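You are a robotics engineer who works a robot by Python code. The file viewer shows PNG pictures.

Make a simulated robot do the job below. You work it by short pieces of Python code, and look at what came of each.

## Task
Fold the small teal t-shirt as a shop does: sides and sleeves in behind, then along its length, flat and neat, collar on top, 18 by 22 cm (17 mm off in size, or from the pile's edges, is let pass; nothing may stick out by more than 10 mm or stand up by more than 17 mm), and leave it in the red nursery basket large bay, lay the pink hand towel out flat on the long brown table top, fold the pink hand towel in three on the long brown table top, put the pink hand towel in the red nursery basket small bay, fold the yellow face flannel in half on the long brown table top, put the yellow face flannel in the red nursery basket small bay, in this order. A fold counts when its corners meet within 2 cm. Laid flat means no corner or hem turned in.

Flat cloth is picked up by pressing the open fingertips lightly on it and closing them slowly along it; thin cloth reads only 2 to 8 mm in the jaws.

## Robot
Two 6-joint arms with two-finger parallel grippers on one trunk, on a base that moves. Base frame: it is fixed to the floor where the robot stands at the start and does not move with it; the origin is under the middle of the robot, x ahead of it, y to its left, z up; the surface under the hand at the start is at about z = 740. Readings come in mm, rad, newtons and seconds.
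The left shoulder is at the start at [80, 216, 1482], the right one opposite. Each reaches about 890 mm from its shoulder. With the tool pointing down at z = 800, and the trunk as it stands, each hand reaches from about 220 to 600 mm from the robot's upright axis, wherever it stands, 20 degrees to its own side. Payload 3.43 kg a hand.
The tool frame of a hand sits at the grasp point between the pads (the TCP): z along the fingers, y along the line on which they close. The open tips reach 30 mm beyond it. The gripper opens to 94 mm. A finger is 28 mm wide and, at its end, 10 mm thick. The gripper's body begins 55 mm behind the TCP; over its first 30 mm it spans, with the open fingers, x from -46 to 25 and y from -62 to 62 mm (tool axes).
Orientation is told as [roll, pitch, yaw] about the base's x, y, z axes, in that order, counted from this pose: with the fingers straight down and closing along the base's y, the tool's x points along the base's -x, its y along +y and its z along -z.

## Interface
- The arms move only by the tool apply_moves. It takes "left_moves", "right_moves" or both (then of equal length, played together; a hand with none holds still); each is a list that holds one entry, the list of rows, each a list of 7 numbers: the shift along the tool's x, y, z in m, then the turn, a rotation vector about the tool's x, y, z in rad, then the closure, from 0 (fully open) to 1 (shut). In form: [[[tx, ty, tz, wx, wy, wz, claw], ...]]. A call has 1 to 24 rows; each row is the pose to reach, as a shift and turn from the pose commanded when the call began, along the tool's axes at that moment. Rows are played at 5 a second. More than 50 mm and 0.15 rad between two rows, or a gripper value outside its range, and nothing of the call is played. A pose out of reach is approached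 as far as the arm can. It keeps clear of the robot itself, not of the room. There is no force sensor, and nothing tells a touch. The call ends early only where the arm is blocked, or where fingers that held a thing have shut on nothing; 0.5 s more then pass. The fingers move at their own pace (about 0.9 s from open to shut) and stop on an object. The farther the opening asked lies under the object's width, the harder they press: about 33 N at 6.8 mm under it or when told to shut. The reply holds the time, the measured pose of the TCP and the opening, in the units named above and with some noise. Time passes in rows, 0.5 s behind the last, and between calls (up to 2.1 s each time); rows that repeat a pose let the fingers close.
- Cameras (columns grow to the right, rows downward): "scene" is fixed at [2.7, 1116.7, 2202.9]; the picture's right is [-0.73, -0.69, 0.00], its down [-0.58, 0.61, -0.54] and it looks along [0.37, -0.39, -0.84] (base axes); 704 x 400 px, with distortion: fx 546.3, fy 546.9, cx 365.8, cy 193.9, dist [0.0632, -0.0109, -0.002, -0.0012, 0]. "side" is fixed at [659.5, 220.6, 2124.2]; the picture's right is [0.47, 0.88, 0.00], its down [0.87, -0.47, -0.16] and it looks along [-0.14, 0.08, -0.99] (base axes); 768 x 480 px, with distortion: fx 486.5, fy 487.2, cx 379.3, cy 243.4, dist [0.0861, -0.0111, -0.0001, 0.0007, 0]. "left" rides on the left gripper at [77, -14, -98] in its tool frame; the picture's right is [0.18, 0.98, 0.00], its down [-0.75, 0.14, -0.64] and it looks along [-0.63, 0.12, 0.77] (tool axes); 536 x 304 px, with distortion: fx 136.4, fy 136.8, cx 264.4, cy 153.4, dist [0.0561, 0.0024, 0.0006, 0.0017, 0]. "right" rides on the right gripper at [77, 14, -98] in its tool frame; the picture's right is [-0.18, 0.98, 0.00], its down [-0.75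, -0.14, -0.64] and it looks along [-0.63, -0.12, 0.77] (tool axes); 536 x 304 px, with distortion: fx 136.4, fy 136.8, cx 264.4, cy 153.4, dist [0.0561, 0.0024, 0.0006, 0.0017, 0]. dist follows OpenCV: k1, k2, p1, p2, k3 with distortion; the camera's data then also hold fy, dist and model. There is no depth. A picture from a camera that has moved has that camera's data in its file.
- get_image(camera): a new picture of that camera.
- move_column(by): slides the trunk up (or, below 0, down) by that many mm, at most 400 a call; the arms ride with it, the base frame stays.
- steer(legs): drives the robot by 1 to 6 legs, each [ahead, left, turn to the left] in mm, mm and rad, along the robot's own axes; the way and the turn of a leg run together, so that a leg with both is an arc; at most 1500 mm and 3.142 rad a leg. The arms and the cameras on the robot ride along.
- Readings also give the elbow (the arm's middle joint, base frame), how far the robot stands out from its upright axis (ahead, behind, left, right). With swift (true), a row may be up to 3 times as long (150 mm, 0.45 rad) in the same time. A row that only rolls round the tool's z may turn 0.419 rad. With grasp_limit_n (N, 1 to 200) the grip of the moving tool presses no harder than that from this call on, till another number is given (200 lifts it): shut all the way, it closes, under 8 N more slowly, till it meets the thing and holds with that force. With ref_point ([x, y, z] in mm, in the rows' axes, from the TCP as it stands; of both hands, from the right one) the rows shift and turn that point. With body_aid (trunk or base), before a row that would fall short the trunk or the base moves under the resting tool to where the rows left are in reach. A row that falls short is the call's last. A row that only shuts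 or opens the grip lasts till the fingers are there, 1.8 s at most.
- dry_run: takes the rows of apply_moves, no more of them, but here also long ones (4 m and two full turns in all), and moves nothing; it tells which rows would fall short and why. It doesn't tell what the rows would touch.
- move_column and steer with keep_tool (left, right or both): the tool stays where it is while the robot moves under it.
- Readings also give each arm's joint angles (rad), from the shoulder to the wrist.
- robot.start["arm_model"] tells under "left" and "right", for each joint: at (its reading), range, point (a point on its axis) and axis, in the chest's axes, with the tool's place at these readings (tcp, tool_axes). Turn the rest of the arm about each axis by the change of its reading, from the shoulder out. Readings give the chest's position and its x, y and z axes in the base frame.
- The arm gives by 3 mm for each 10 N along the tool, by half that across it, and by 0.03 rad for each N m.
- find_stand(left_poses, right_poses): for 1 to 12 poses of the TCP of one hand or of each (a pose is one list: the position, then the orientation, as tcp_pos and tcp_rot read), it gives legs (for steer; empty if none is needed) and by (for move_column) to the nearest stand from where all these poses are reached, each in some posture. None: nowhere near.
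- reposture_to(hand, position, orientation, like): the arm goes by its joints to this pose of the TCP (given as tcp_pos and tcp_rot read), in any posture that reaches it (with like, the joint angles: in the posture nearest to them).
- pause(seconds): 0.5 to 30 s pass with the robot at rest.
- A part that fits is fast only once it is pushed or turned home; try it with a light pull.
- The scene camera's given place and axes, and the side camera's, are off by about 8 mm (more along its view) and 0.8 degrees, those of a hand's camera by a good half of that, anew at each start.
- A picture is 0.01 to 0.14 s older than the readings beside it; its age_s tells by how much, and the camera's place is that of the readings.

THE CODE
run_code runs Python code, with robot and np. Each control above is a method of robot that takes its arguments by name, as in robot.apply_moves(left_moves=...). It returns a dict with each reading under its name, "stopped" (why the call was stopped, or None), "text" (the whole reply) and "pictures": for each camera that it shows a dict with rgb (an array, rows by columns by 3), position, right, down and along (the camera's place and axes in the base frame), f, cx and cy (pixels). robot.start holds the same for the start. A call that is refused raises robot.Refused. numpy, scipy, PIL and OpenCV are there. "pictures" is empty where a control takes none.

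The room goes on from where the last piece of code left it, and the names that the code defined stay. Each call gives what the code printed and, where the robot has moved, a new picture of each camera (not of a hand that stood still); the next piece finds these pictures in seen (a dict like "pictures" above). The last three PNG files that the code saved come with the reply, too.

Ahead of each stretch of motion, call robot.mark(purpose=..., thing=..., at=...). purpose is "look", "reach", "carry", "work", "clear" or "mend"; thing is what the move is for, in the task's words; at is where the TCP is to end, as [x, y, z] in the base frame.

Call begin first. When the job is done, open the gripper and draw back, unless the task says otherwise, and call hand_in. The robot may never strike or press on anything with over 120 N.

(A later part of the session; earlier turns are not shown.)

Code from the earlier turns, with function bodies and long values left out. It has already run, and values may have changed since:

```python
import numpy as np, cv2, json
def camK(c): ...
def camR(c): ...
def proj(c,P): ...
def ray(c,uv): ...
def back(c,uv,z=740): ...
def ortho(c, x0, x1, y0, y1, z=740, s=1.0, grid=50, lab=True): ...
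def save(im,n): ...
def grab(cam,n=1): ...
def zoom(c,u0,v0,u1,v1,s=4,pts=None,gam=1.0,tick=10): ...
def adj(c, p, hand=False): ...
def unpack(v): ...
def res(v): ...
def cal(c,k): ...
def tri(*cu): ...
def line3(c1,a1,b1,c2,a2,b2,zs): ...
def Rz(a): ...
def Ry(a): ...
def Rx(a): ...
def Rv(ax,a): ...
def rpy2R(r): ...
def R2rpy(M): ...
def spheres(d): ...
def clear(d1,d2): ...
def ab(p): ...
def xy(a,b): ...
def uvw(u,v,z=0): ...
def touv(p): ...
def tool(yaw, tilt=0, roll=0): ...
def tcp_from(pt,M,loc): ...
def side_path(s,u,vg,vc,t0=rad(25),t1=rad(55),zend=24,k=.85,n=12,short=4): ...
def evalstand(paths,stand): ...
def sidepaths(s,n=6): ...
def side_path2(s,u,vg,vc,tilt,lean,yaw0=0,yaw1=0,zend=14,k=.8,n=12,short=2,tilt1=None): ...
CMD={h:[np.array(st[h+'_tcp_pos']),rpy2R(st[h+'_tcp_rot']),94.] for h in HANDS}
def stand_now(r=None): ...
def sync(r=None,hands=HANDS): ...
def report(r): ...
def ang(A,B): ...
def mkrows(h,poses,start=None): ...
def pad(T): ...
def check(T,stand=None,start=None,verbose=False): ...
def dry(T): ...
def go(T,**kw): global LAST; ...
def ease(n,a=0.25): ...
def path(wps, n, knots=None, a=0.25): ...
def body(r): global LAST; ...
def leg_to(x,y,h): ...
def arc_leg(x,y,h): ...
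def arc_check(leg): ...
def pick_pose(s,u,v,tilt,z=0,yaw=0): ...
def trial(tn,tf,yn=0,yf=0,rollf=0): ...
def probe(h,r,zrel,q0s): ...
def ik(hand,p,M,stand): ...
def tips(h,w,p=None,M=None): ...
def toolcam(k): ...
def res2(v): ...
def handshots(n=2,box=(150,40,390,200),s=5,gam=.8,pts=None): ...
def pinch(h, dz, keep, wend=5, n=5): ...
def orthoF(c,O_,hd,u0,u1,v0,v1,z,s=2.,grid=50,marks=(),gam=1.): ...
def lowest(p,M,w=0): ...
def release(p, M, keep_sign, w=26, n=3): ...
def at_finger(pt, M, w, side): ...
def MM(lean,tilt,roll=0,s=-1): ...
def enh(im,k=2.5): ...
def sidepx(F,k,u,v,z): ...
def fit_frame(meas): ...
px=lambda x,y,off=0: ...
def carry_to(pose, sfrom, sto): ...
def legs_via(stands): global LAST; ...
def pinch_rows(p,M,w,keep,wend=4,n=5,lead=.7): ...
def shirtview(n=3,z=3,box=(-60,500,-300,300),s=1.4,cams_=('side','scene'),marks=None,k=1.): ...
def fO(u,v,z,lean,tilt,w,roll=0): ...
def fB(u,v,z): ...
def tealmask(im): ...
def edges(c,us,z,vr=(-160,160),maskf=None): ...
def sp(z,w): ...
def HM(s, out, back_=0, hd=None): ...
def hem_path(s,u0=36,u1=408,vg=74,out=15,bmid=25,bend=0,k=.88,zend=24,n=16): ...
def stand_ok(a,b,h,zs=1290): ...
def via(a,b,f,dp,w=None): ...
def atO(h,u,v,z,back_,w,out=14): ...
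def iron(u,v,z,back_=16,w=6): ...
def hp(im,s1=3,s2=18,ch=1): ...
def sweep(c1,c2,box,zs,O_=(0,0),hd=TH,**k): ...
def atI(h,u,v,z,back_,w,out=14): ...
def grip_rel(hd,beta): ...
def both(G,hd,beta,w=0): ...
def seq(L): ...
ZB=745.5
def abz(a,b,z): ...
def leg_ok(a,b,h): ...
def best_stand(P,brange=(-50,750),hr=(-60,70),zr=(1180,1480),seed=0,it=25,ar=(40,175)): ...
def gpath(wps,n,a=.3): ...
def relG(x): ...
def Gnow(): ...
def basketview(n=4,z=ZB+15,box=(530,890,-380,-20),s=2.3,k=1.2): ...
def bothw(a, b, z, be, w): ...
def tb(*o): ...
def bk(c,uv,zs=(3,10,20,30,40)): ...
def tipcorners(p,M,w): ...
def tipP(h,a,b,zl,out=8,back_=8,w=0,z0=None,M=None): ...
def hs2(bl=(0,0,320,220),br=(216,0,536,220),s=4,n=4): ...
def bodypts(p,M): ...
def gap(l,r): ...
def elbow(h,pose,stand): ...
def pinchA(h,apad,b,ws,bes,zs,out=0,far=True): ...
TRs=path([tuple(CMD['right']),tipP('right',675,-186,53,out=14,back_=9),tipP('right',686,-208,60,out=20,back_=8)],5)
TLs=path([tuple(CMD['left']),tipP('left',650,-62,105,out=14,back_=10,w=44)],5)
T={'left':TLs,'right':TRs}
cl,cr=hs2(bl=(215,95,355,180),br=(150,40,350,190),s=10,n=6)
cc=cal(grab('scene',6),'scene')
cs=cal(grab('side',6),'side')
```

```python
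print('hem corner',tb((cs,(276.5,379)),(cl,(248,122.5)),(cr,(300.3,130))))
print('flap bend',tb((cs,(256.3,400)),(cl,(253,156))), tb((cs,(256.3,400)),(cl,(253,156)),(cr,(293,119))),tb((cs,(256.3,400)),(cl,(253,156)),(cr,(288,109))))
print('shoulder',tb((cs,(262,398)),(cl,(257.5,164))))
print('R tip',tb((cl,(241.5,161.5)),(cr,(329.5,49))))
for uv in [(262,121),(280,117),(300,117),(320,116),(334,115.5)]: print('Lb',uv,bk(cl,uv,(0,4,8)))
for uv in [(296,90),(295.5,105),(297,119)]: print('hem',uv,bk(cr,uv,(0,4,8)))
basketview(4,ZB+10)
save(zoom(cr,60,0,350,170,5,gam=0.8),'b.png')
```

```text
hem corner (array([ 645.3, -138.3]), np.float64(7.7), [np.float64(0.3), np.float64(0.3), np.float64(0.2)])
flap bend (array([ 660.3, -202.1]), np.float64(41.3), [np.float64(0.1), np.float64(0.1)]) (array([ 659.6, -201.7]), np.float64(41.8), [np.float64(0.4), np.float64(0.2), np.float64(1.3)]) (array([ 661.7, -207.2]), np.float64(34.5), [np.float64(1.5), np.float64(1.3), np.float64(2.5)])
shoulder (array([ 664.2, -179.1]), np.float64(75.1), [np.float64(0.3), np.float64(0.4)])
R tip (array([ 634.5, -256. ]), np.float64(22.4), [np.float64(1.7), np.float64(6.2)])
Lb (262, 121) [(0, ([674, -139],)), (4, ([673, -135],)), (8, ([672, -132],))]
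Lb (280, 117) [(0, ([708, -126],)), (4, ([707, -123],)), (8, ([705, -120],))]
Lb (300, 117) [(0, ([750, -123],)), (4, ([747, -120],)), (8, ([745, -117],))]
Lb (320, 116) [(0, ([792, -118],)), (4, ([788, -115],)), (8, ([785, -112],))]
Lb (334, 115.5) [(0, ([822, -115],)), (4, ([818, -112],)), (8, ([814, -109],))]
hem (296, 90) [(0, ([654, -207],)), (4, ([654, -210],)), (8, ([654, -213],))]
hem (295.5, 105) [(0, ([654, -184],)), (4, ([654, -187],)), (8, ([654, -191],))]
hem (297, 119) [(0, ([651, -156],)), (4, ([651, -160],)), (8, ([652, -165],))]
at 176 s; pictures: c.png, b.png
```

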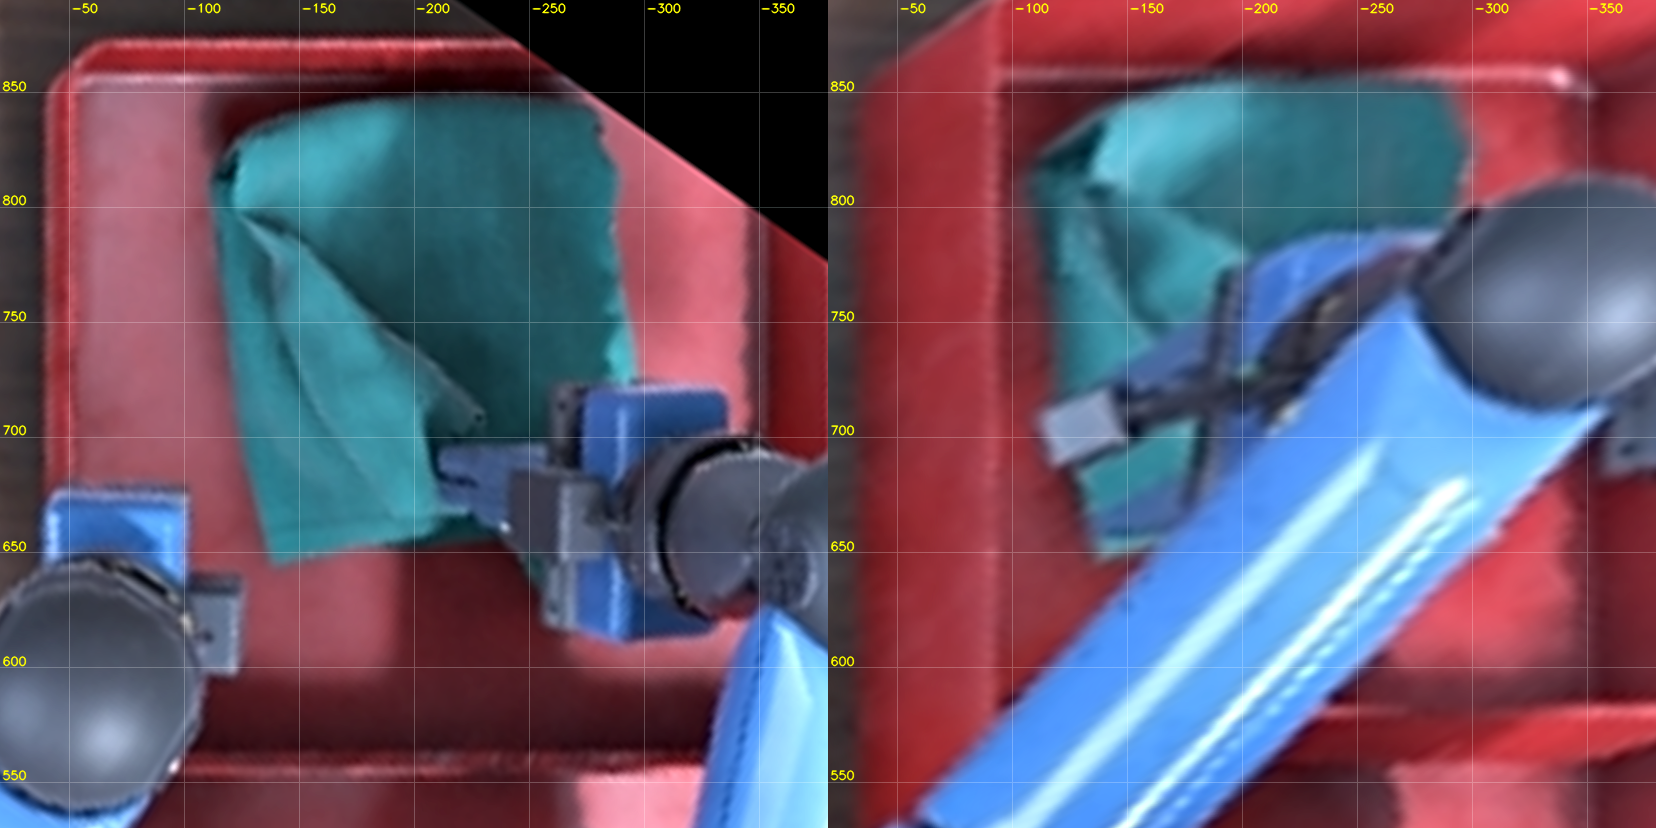

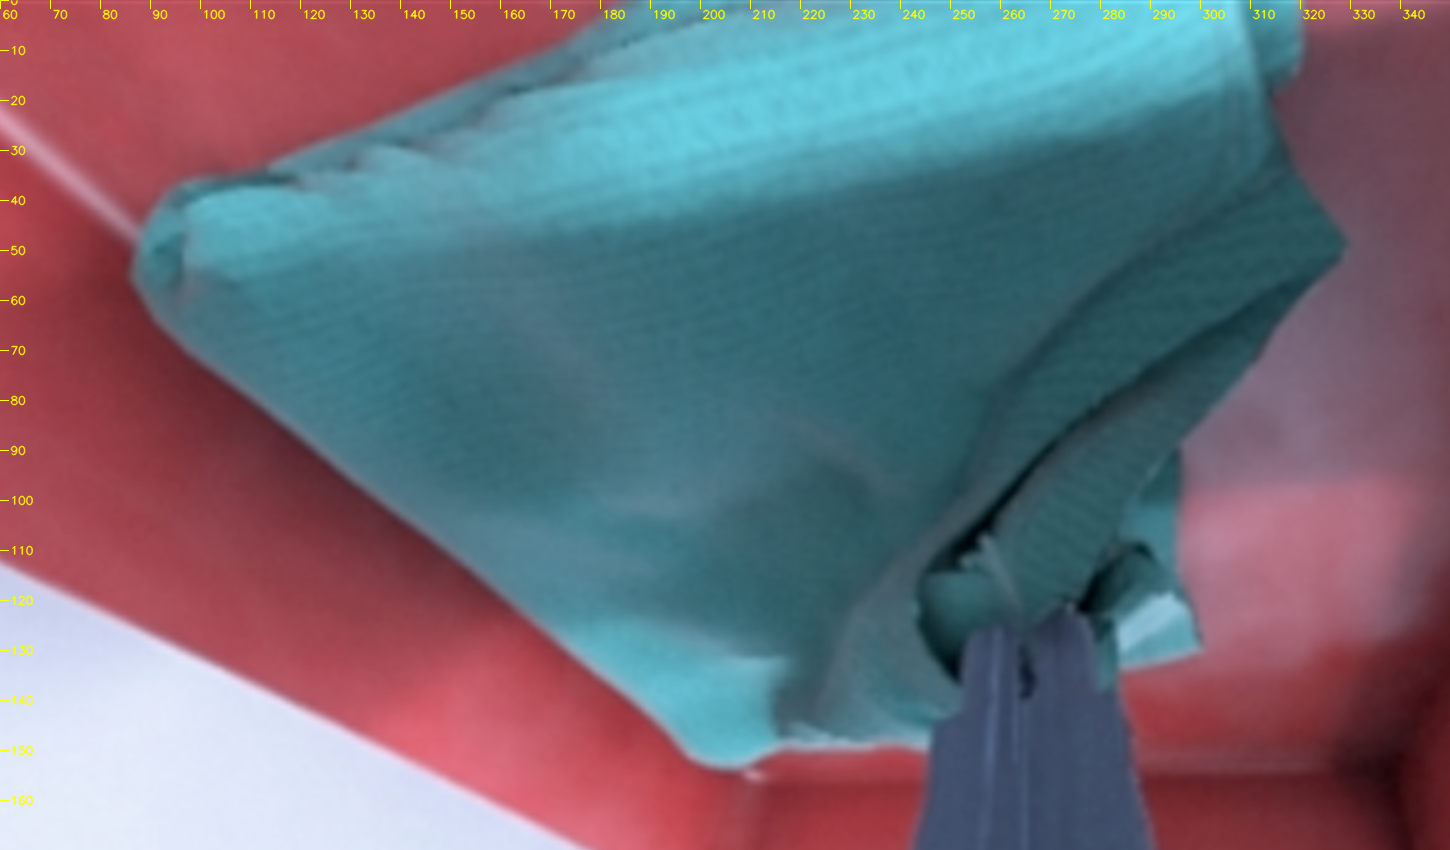

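```python
TRs=path([tuple(CMD['right']),tipP('right',679,-192,54,out=16,back_=8)],3)
robot.mark(purpose='mend',thing='small teal t-shirt',at=[float(x) for x in TRs[-1][0]])
r=go({'right':TRs})
cl,cr=hs2(bl=(215,95,355,180),br=(150,40,350,190),s=10,n=6)
save(zoom(cr,190,50,340,170,9,gam=0.7),'b.png')
basketview(4,ZB+10)
```

```text
t 176.9 stopped None stand [ 157.3    -16.7     -0.017 1279.7  ]
  left [646.9   9.7 889.1] err [-0.3 -0.7  1. ] [-0.007 -0.001  0.003] w 44.0 q [-0.349, 0.208, 0.0, 1.974, 0.154, -1.909, -1.049]
  right [ 690.8 -131.3  834.7] err [-0.9  0.1  1.4] [ 0.009 -0.001 -0.005] w 1.9 q [-0.113, 0.264, 0.0, 1.707, 0.297, -1.819, -1.494]
at 177 s; pictures: scene, right, side, a.png, b.png, c.png
```

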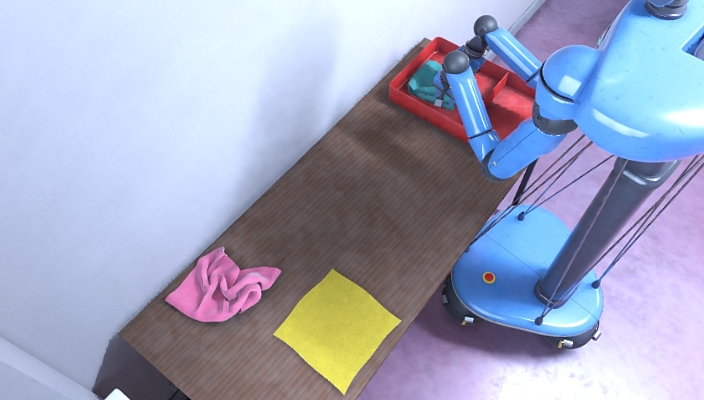

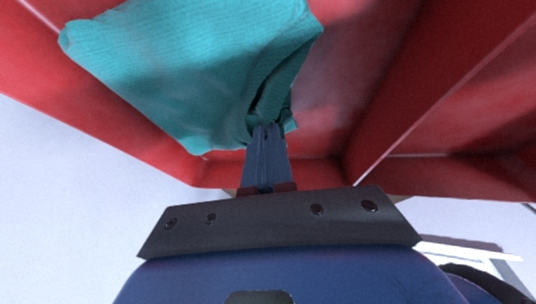

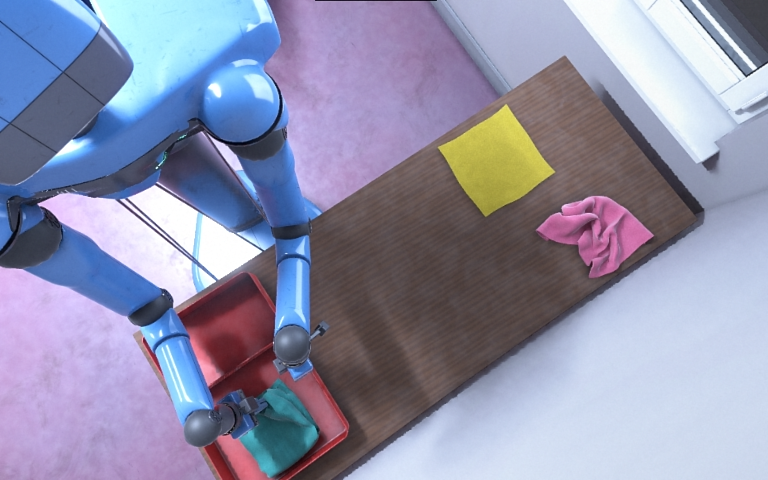

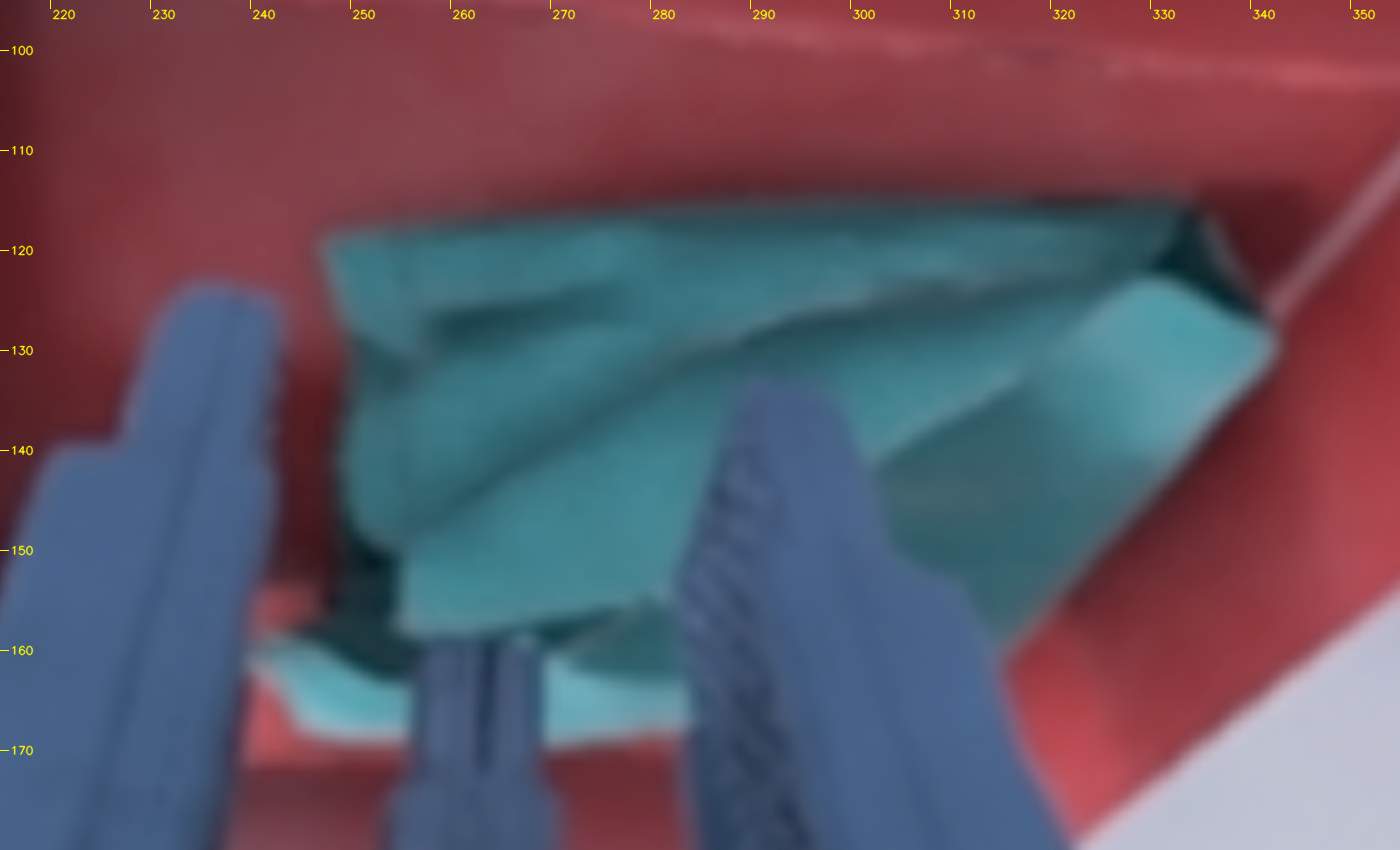

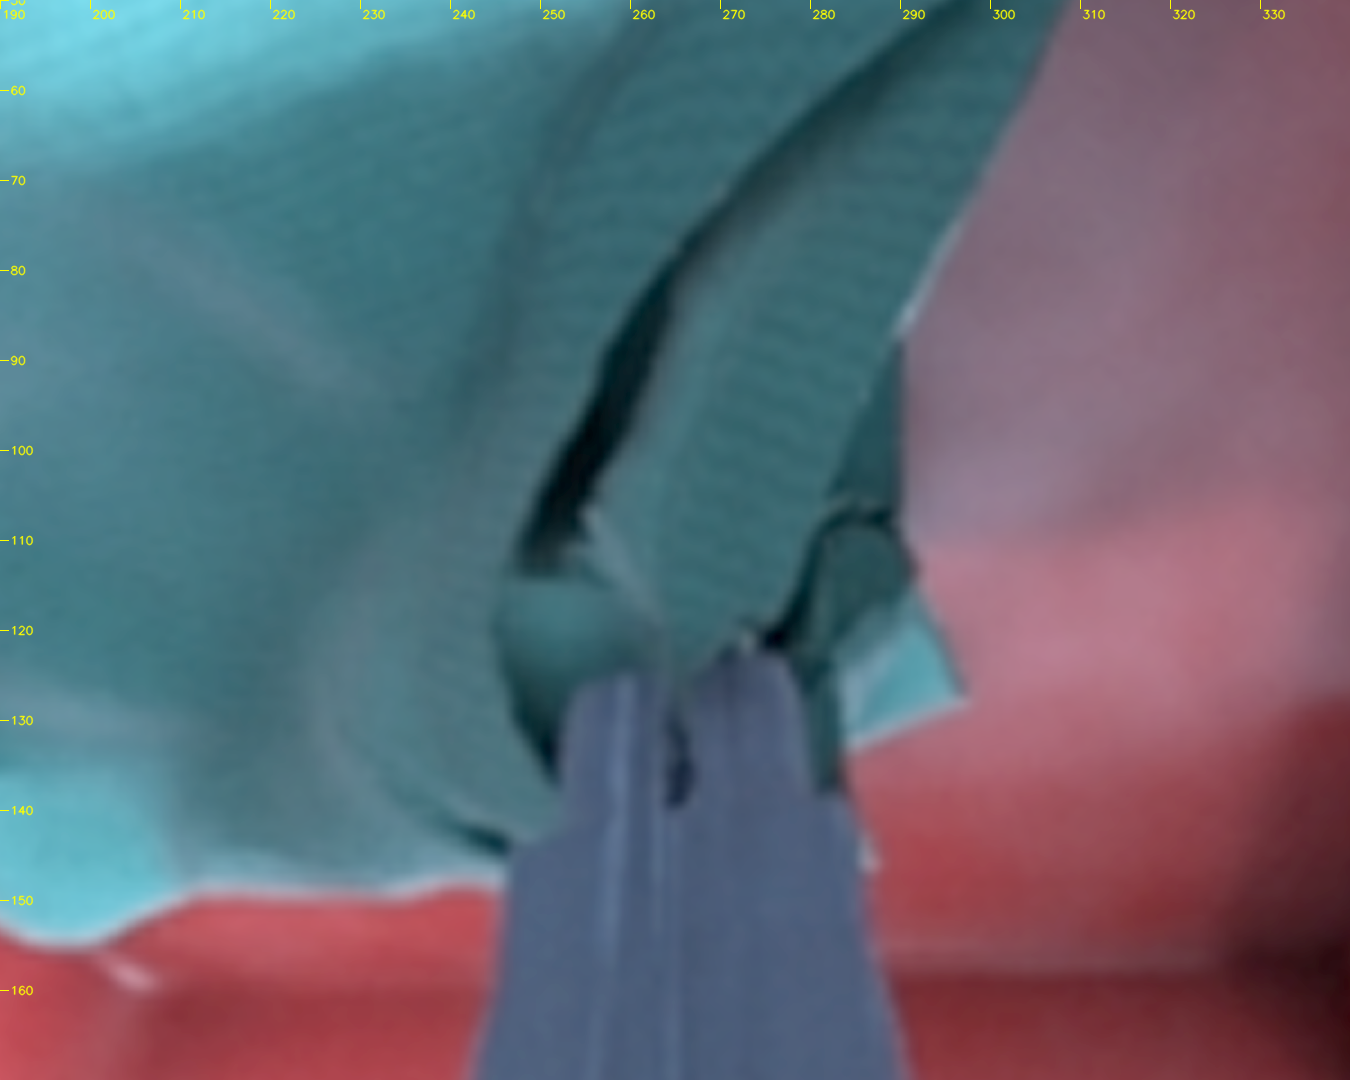

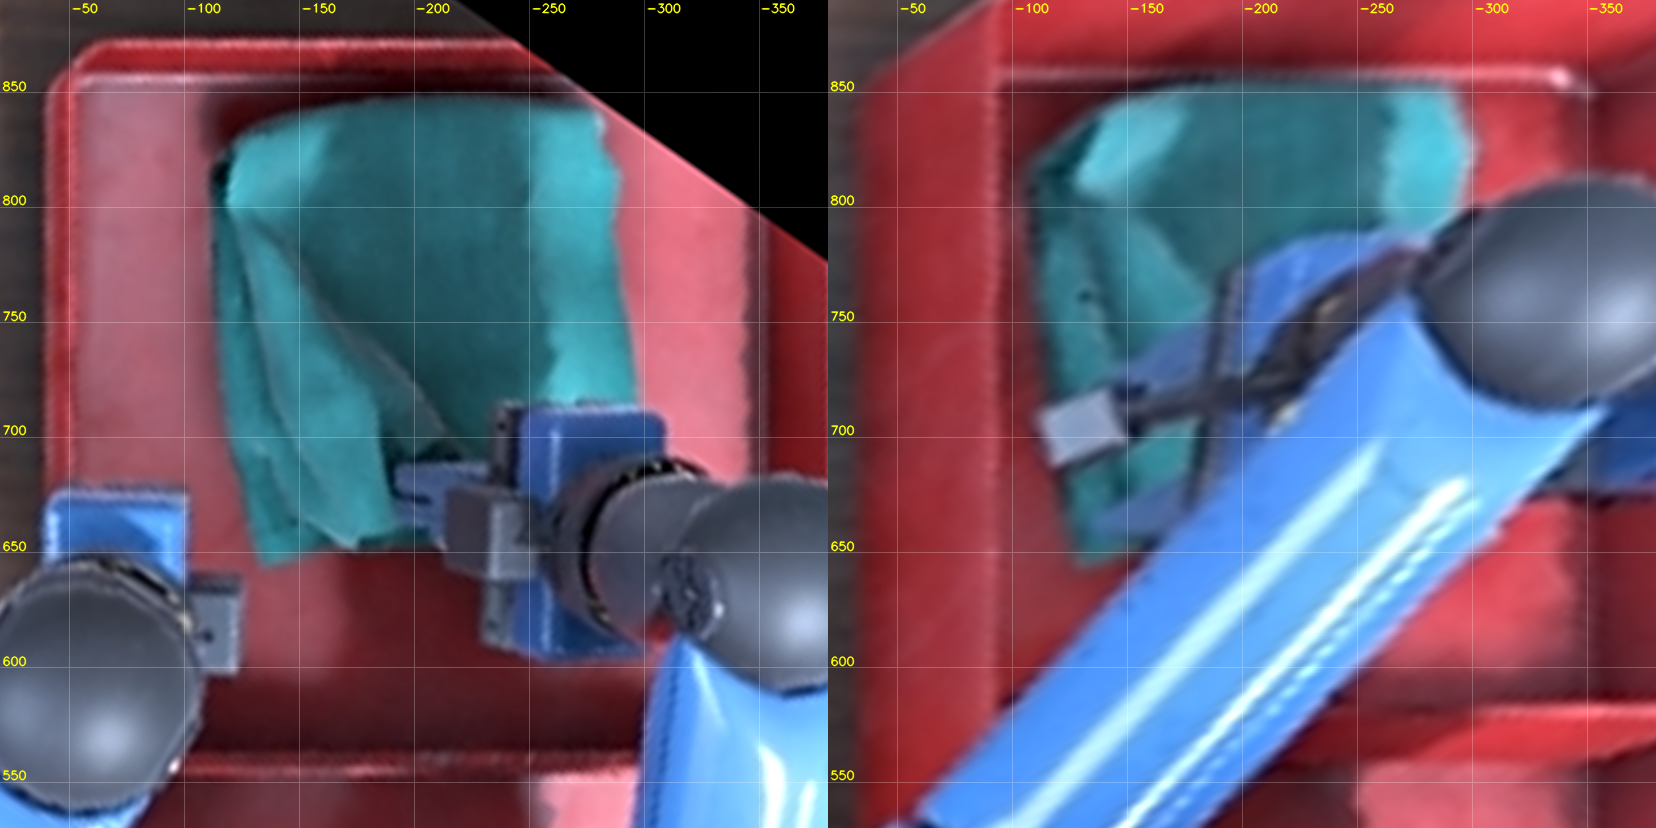

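```python
TRs=[tipP('right',679,-192,54,out=16,back_=8,w=12),tipP('right',679,-192,56,out=16,back_=8,w=26),tipP('right',679,-195,64,out=16,back_=8,w=28),tipP('right',680,-205,76,out=16,back_=8,w=28)]
robot.mark(purpose='mend',thing='small teal t-shirt',at=[float(x) for x in TRs[-1][0]])
r=go({'right':TRs})
cl,cr=hs2(bl=(215,95,355,180),br=(150,40,350,190),s=10,n=6)
save(zoom(cr,190,30,350,170,8,gam=0.7),'b.png')
basketview(4,ZB+10)
```

```text
t 178.8 stopped None stand [ 157.6    -16.6     -0.017 1279.7  ]
  left [647.    9.8 889. ] err [-0.2 -0.6  0.9] [-0.007 -0.001  0.003] w 44.0 q [-0.349, 0.208, 0.0, 1.974, 0.154, -1.909, -1.049]
  right [ 693.6 -144.2  858.7] err [-0.4  0.   1.5] [ 0.002  0.005 -0.005] w 28.7 q [-0.086, 0.293, 0.0, 1.747, 0.302, -1.899, -1.499]
at 179 s; pictures: scene, right, side, a.png, b.png, c.png
```

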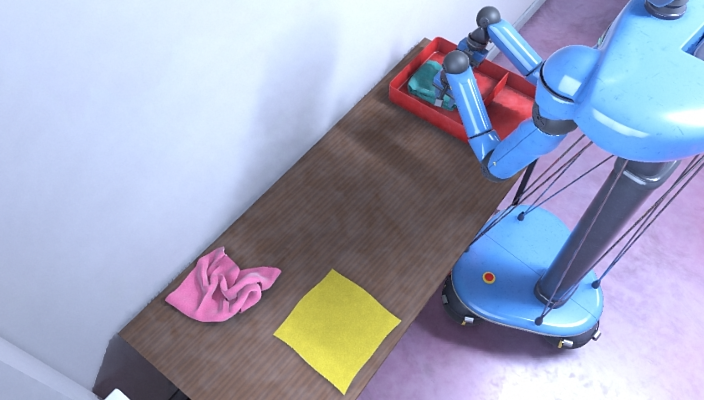

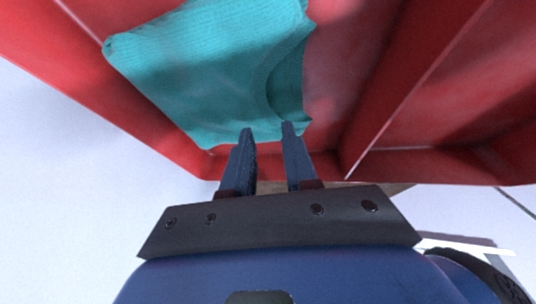

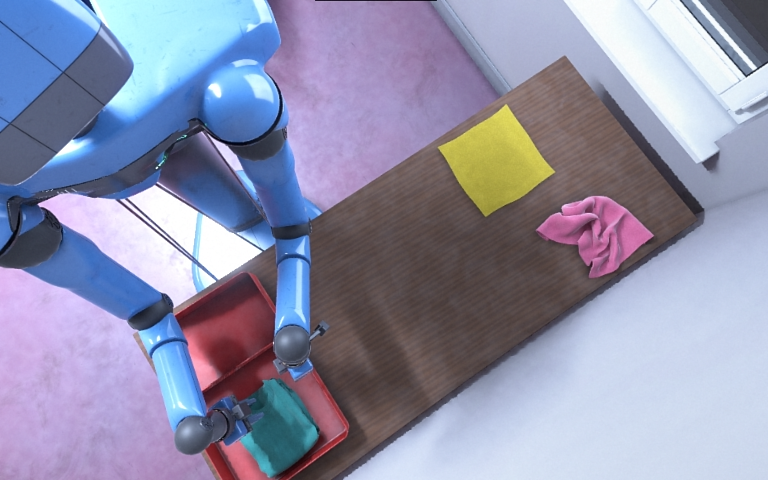

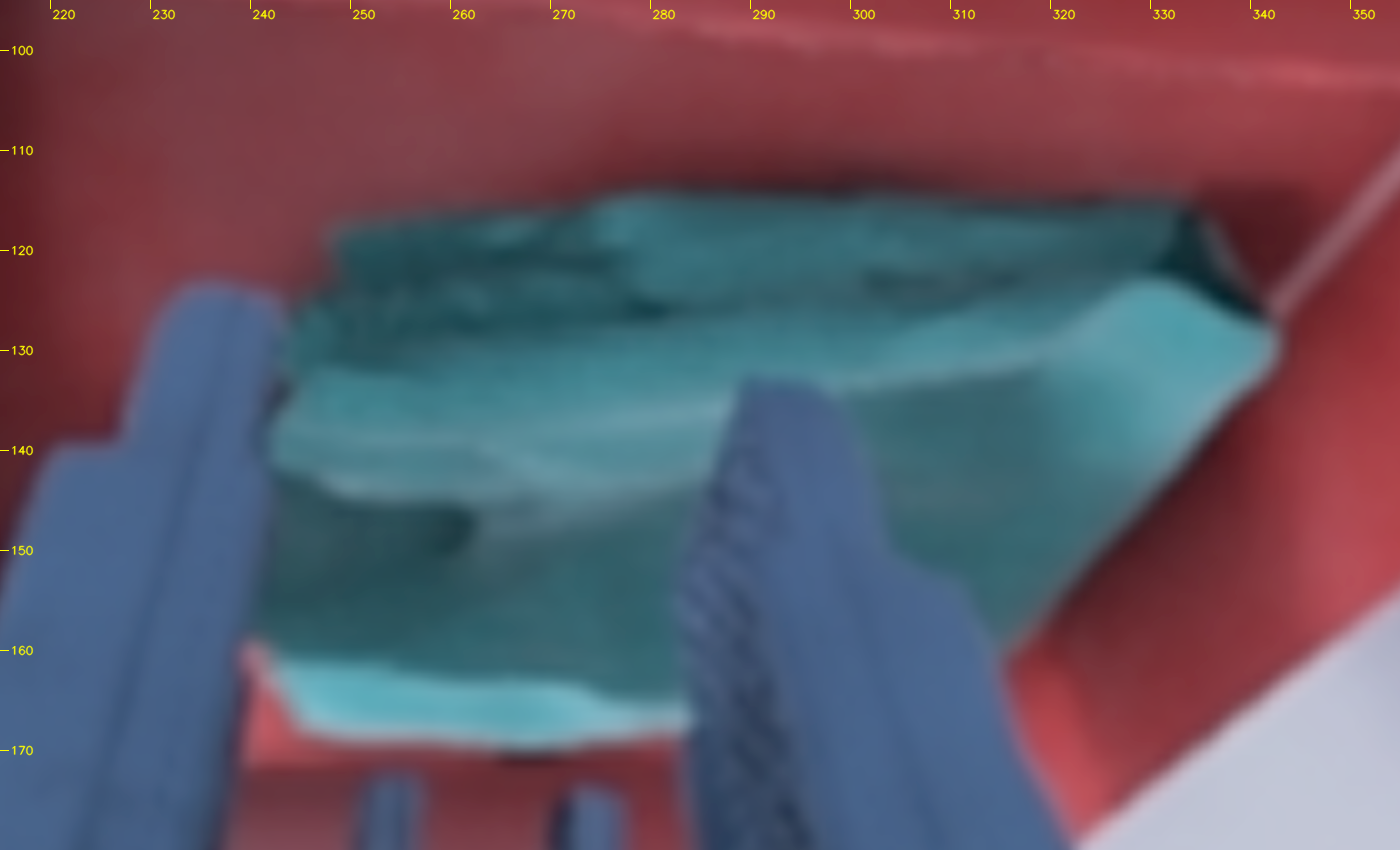

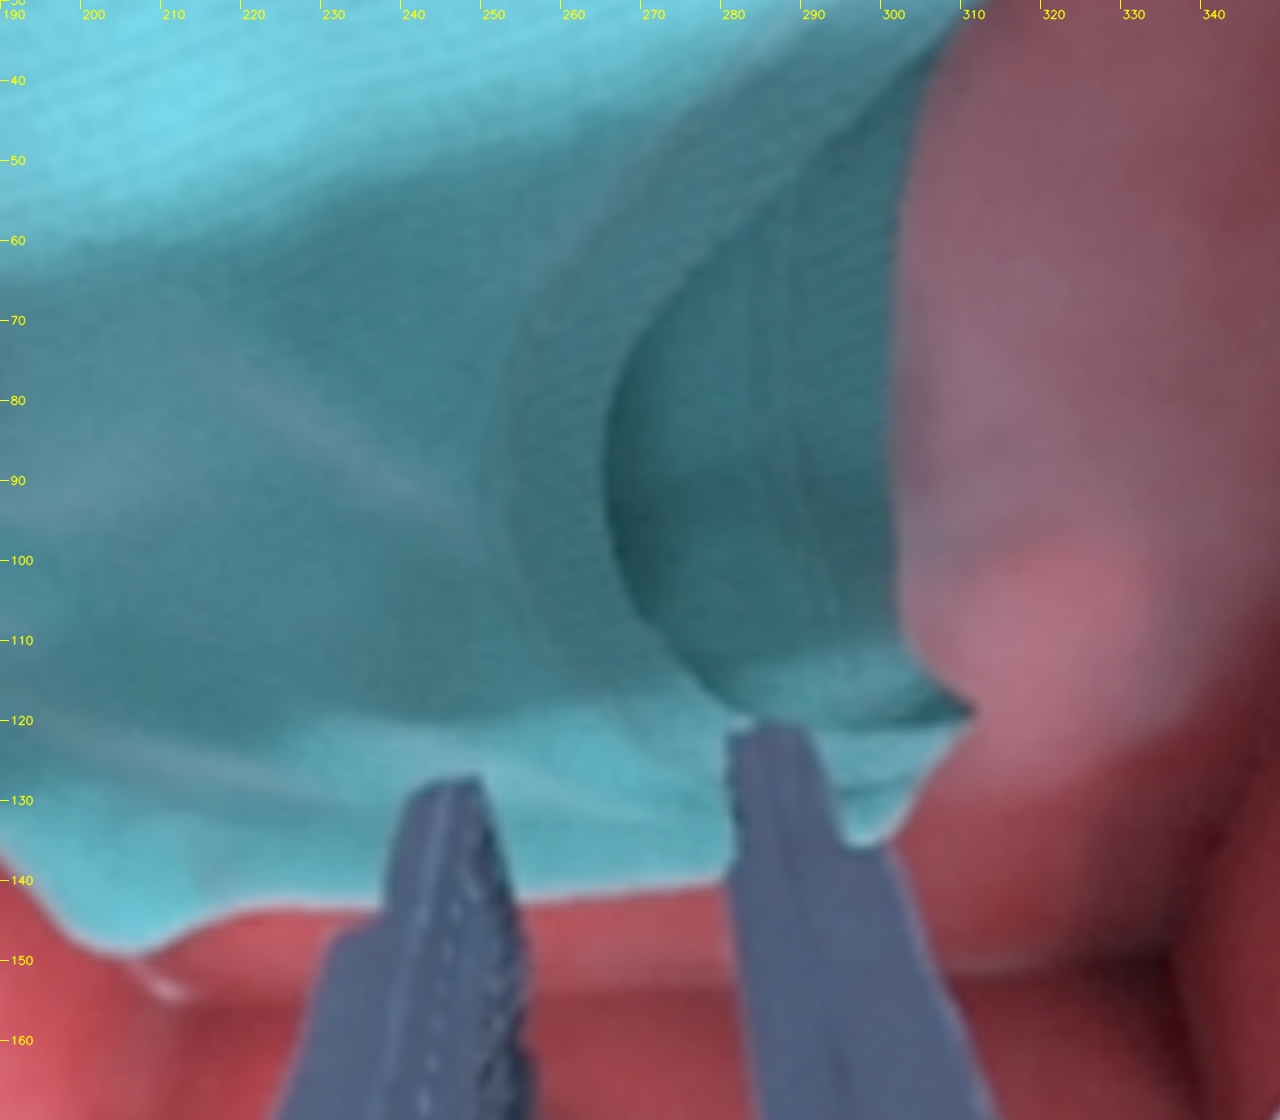

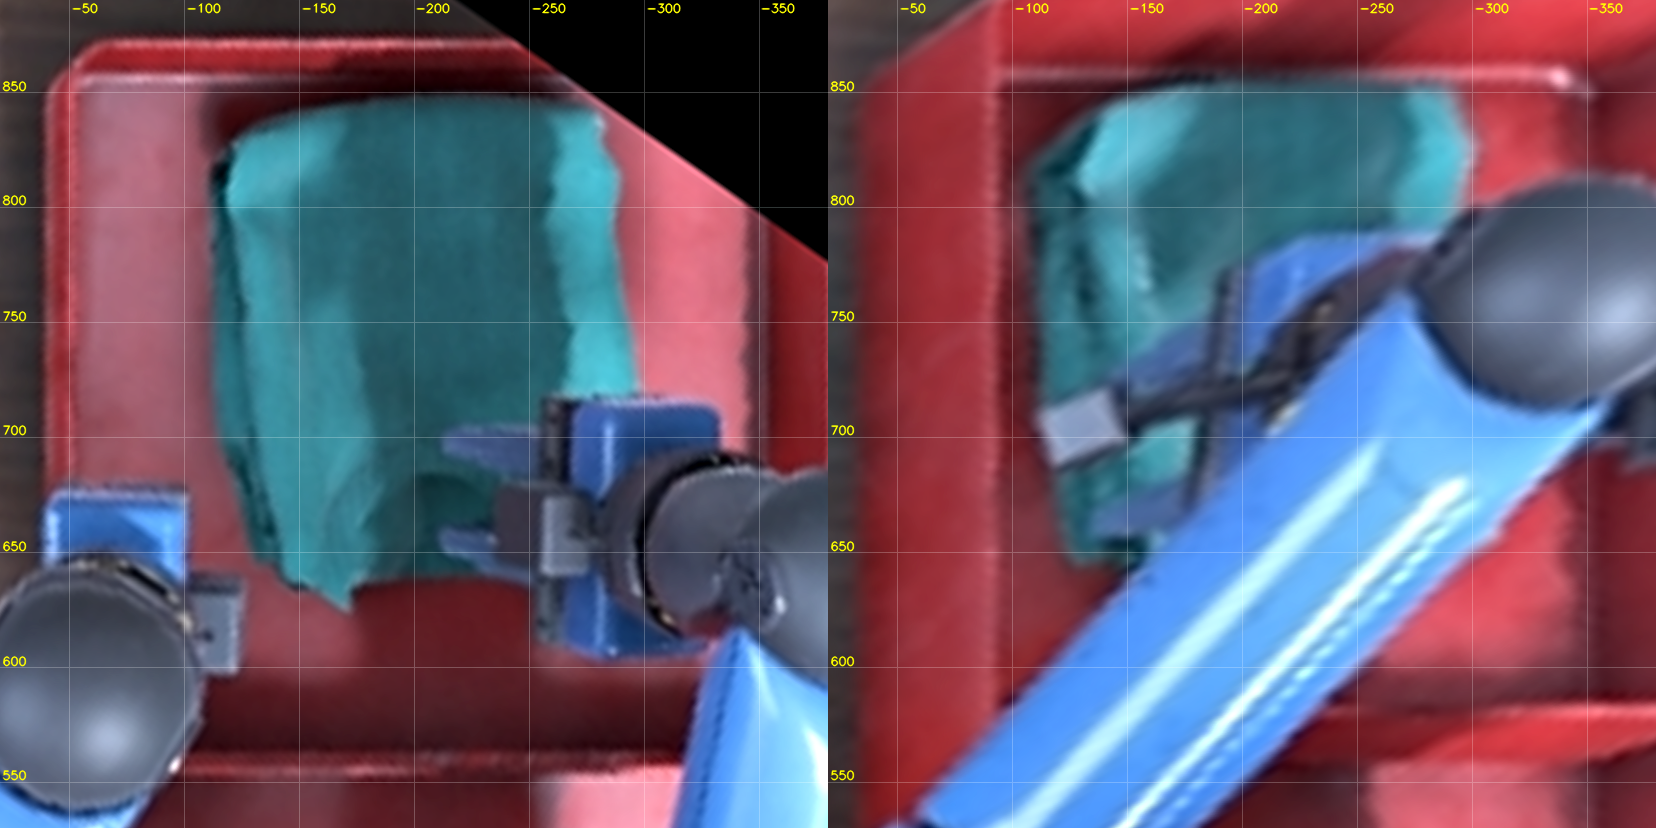

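```python
cs=cal(grab('side',8),'side')
print('L tip',tb((cs,(263,378)),(cl,(242,141)),(cr,(312,119))))
cr_old=cr
TRs=path([tuple(CMD['right']),tipP('right',690,-325,85,out=10,back_=10,w=30)],5)
check({'right':TRs}); dry({'right':TRs})
robot.mark(purpose='mend',thing='small teal t-shirt',at=[float(x) for x in TRs[-1][0]])
r=go({'right':TRs})
cl,cr=hs2(bl=(225,100,355,180),br=(180,80,350,190),s=10,n=8)
cs=cal(grab('side',8),'side')
save(zoom(cs,215,362,330,480,10,gam=0.8),'c.png')
```

```text
L tip (array([ 627.9, -165.1]), np.float64(28.4), [np.float64(2.3), np.float64(3.9), np.float64(2.4)])
rows 5 margin {'left': 0.1, 'right': 0.09} clear 98 step 27.4 0.026
every row is in reach
t 180.2 stopped None stand [ 157.5    -16.9     -0.017 1279.7  ]
  left [647.    9.6 889. ] err [-0.2 -0.8  0.9] [-0.007 -0.001  0.003] w 44.0 q [-0.349, 0.208, 0.0, 1.974, 0.155, -1.909, -1.049]
  right [ 714.6 -259.9  867. ] err [ 0.  -0.2  0.7] [ 0.004 -0.    -0.002] w 28.7 q [0.129, 0.34, 0.0, 1.716, 0.23, -1.92, -1.737]
at 180 s; pictures: scene, right, side, a.png, b.png, c.png
```

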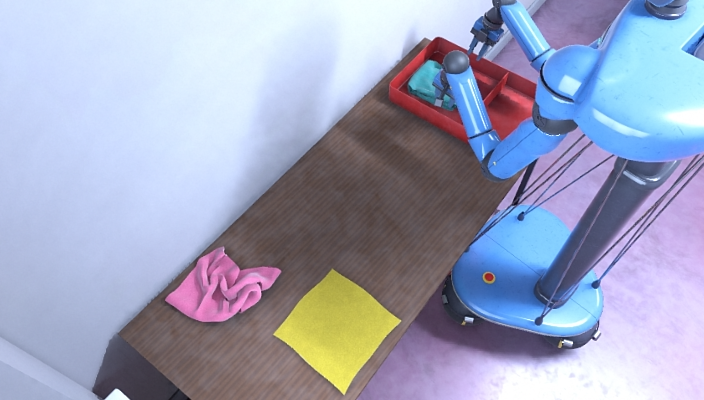

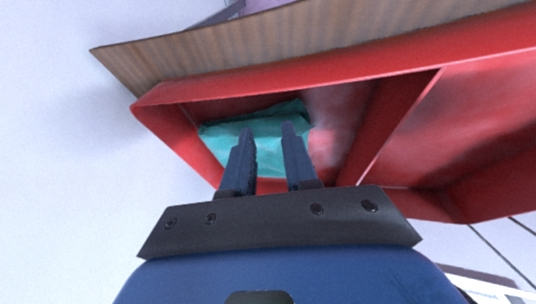

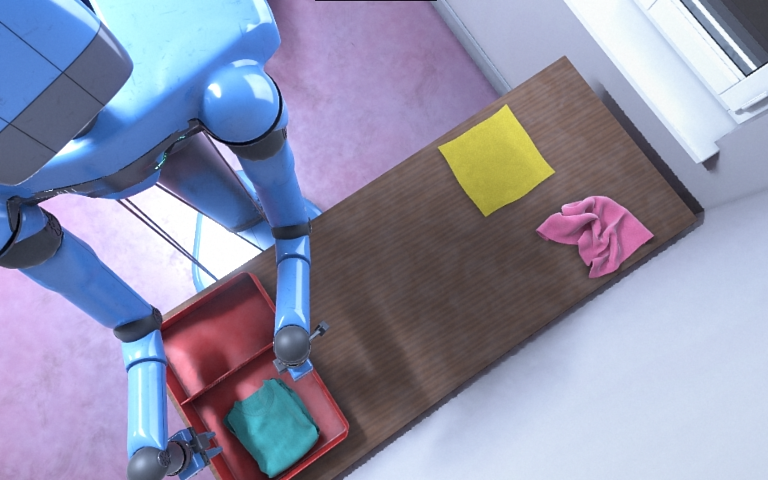

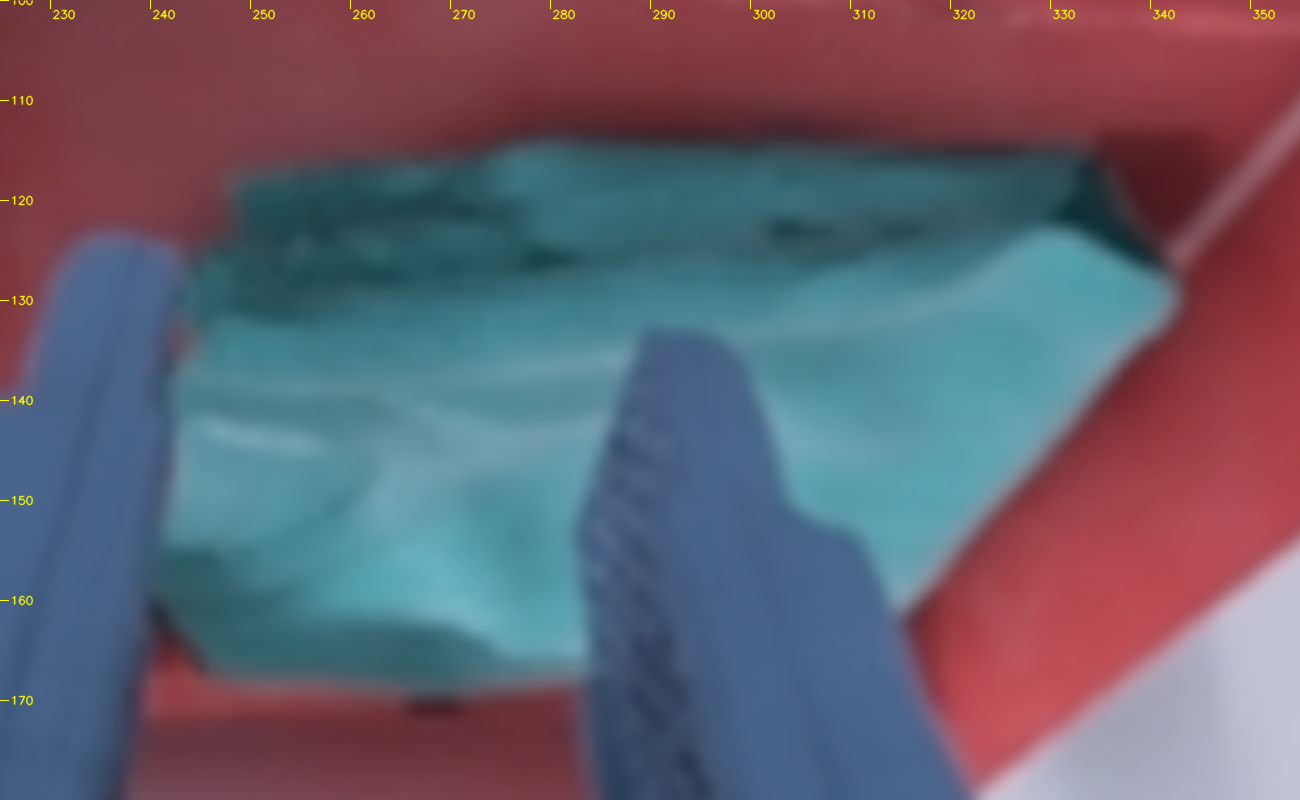

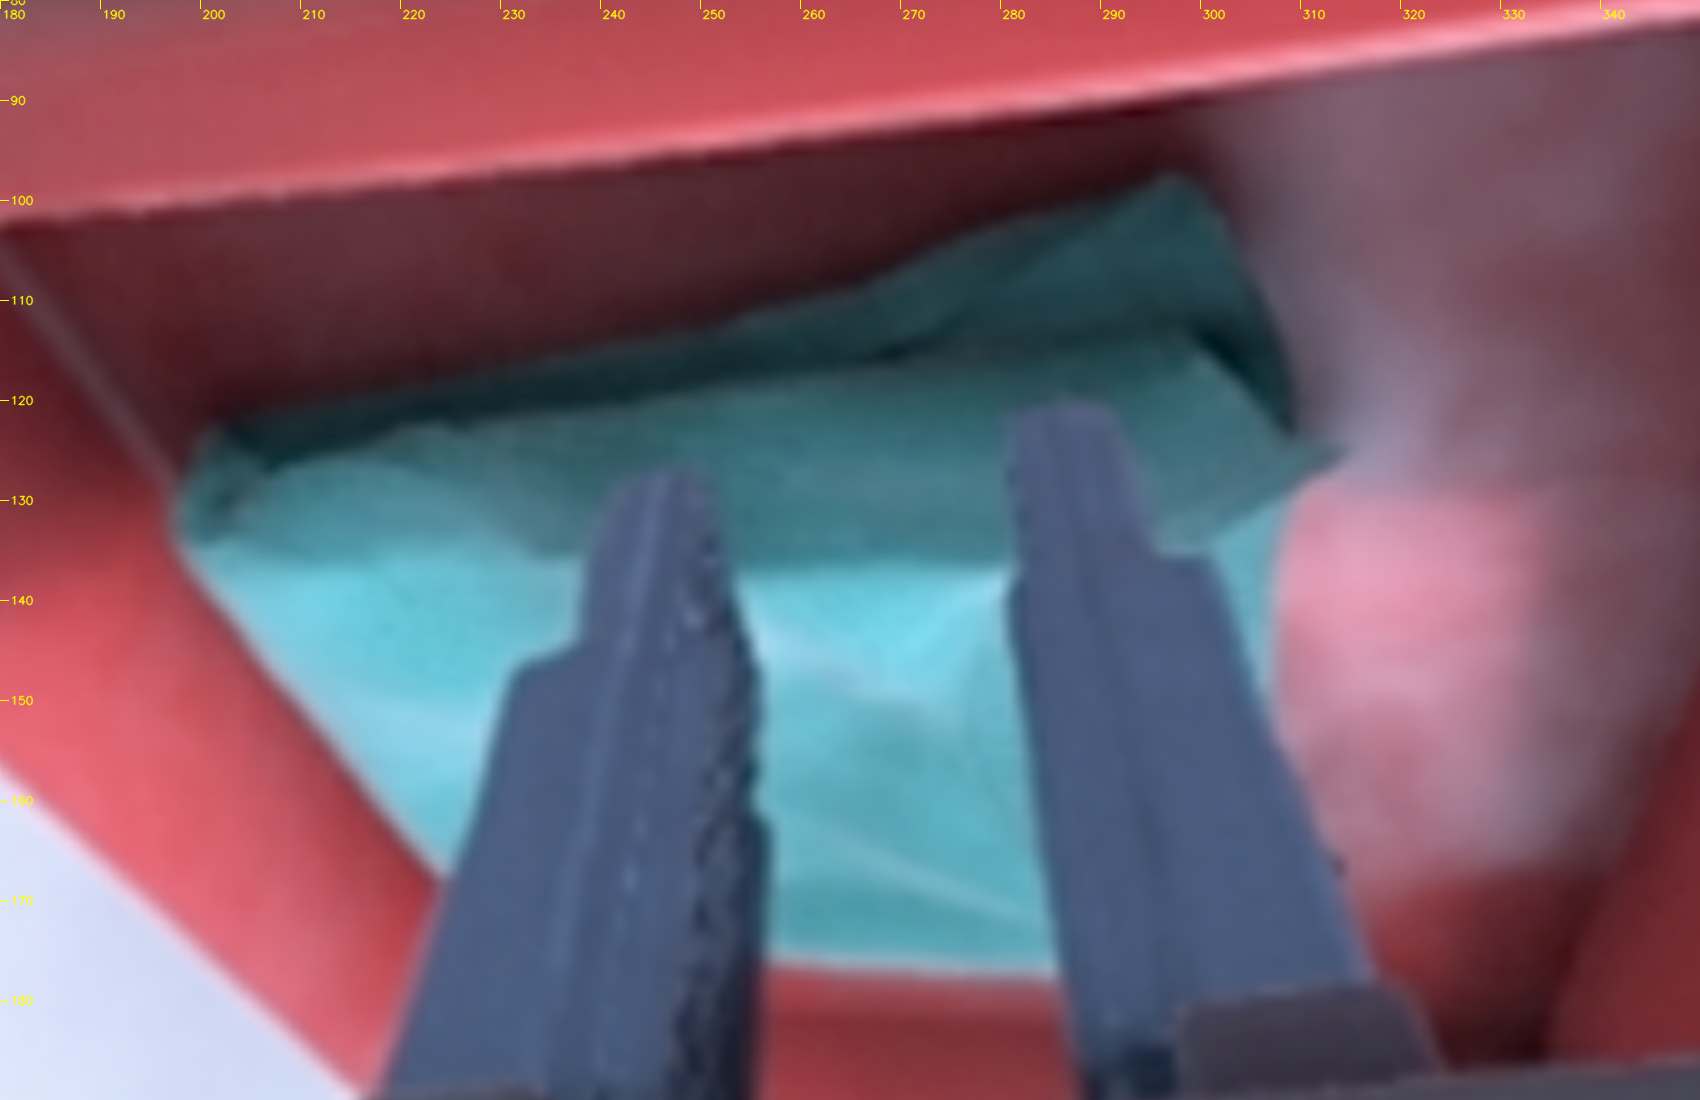

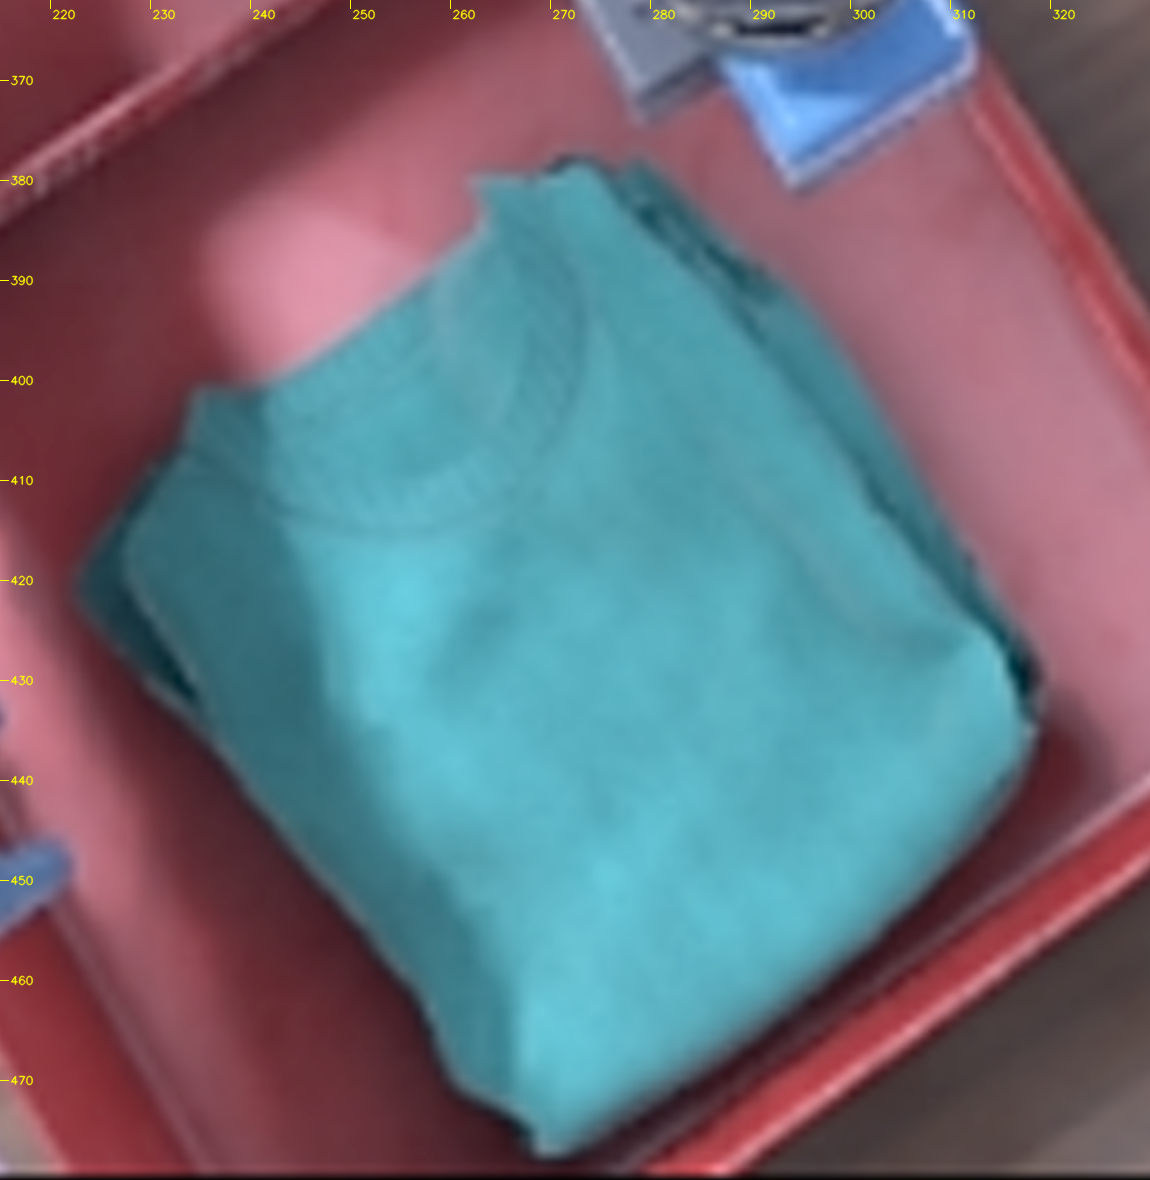

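```python
import inspect
cl,cr=hs2((60,0,400,304),(136,0,476,304),s=3,n=6)
F=basketview(8,z=ZB+20,box=(560,900,-380,-60),s=2.4)
cs=F['side']
```

```text
at 180 s; pictures: a.png, b.png, c.png
```

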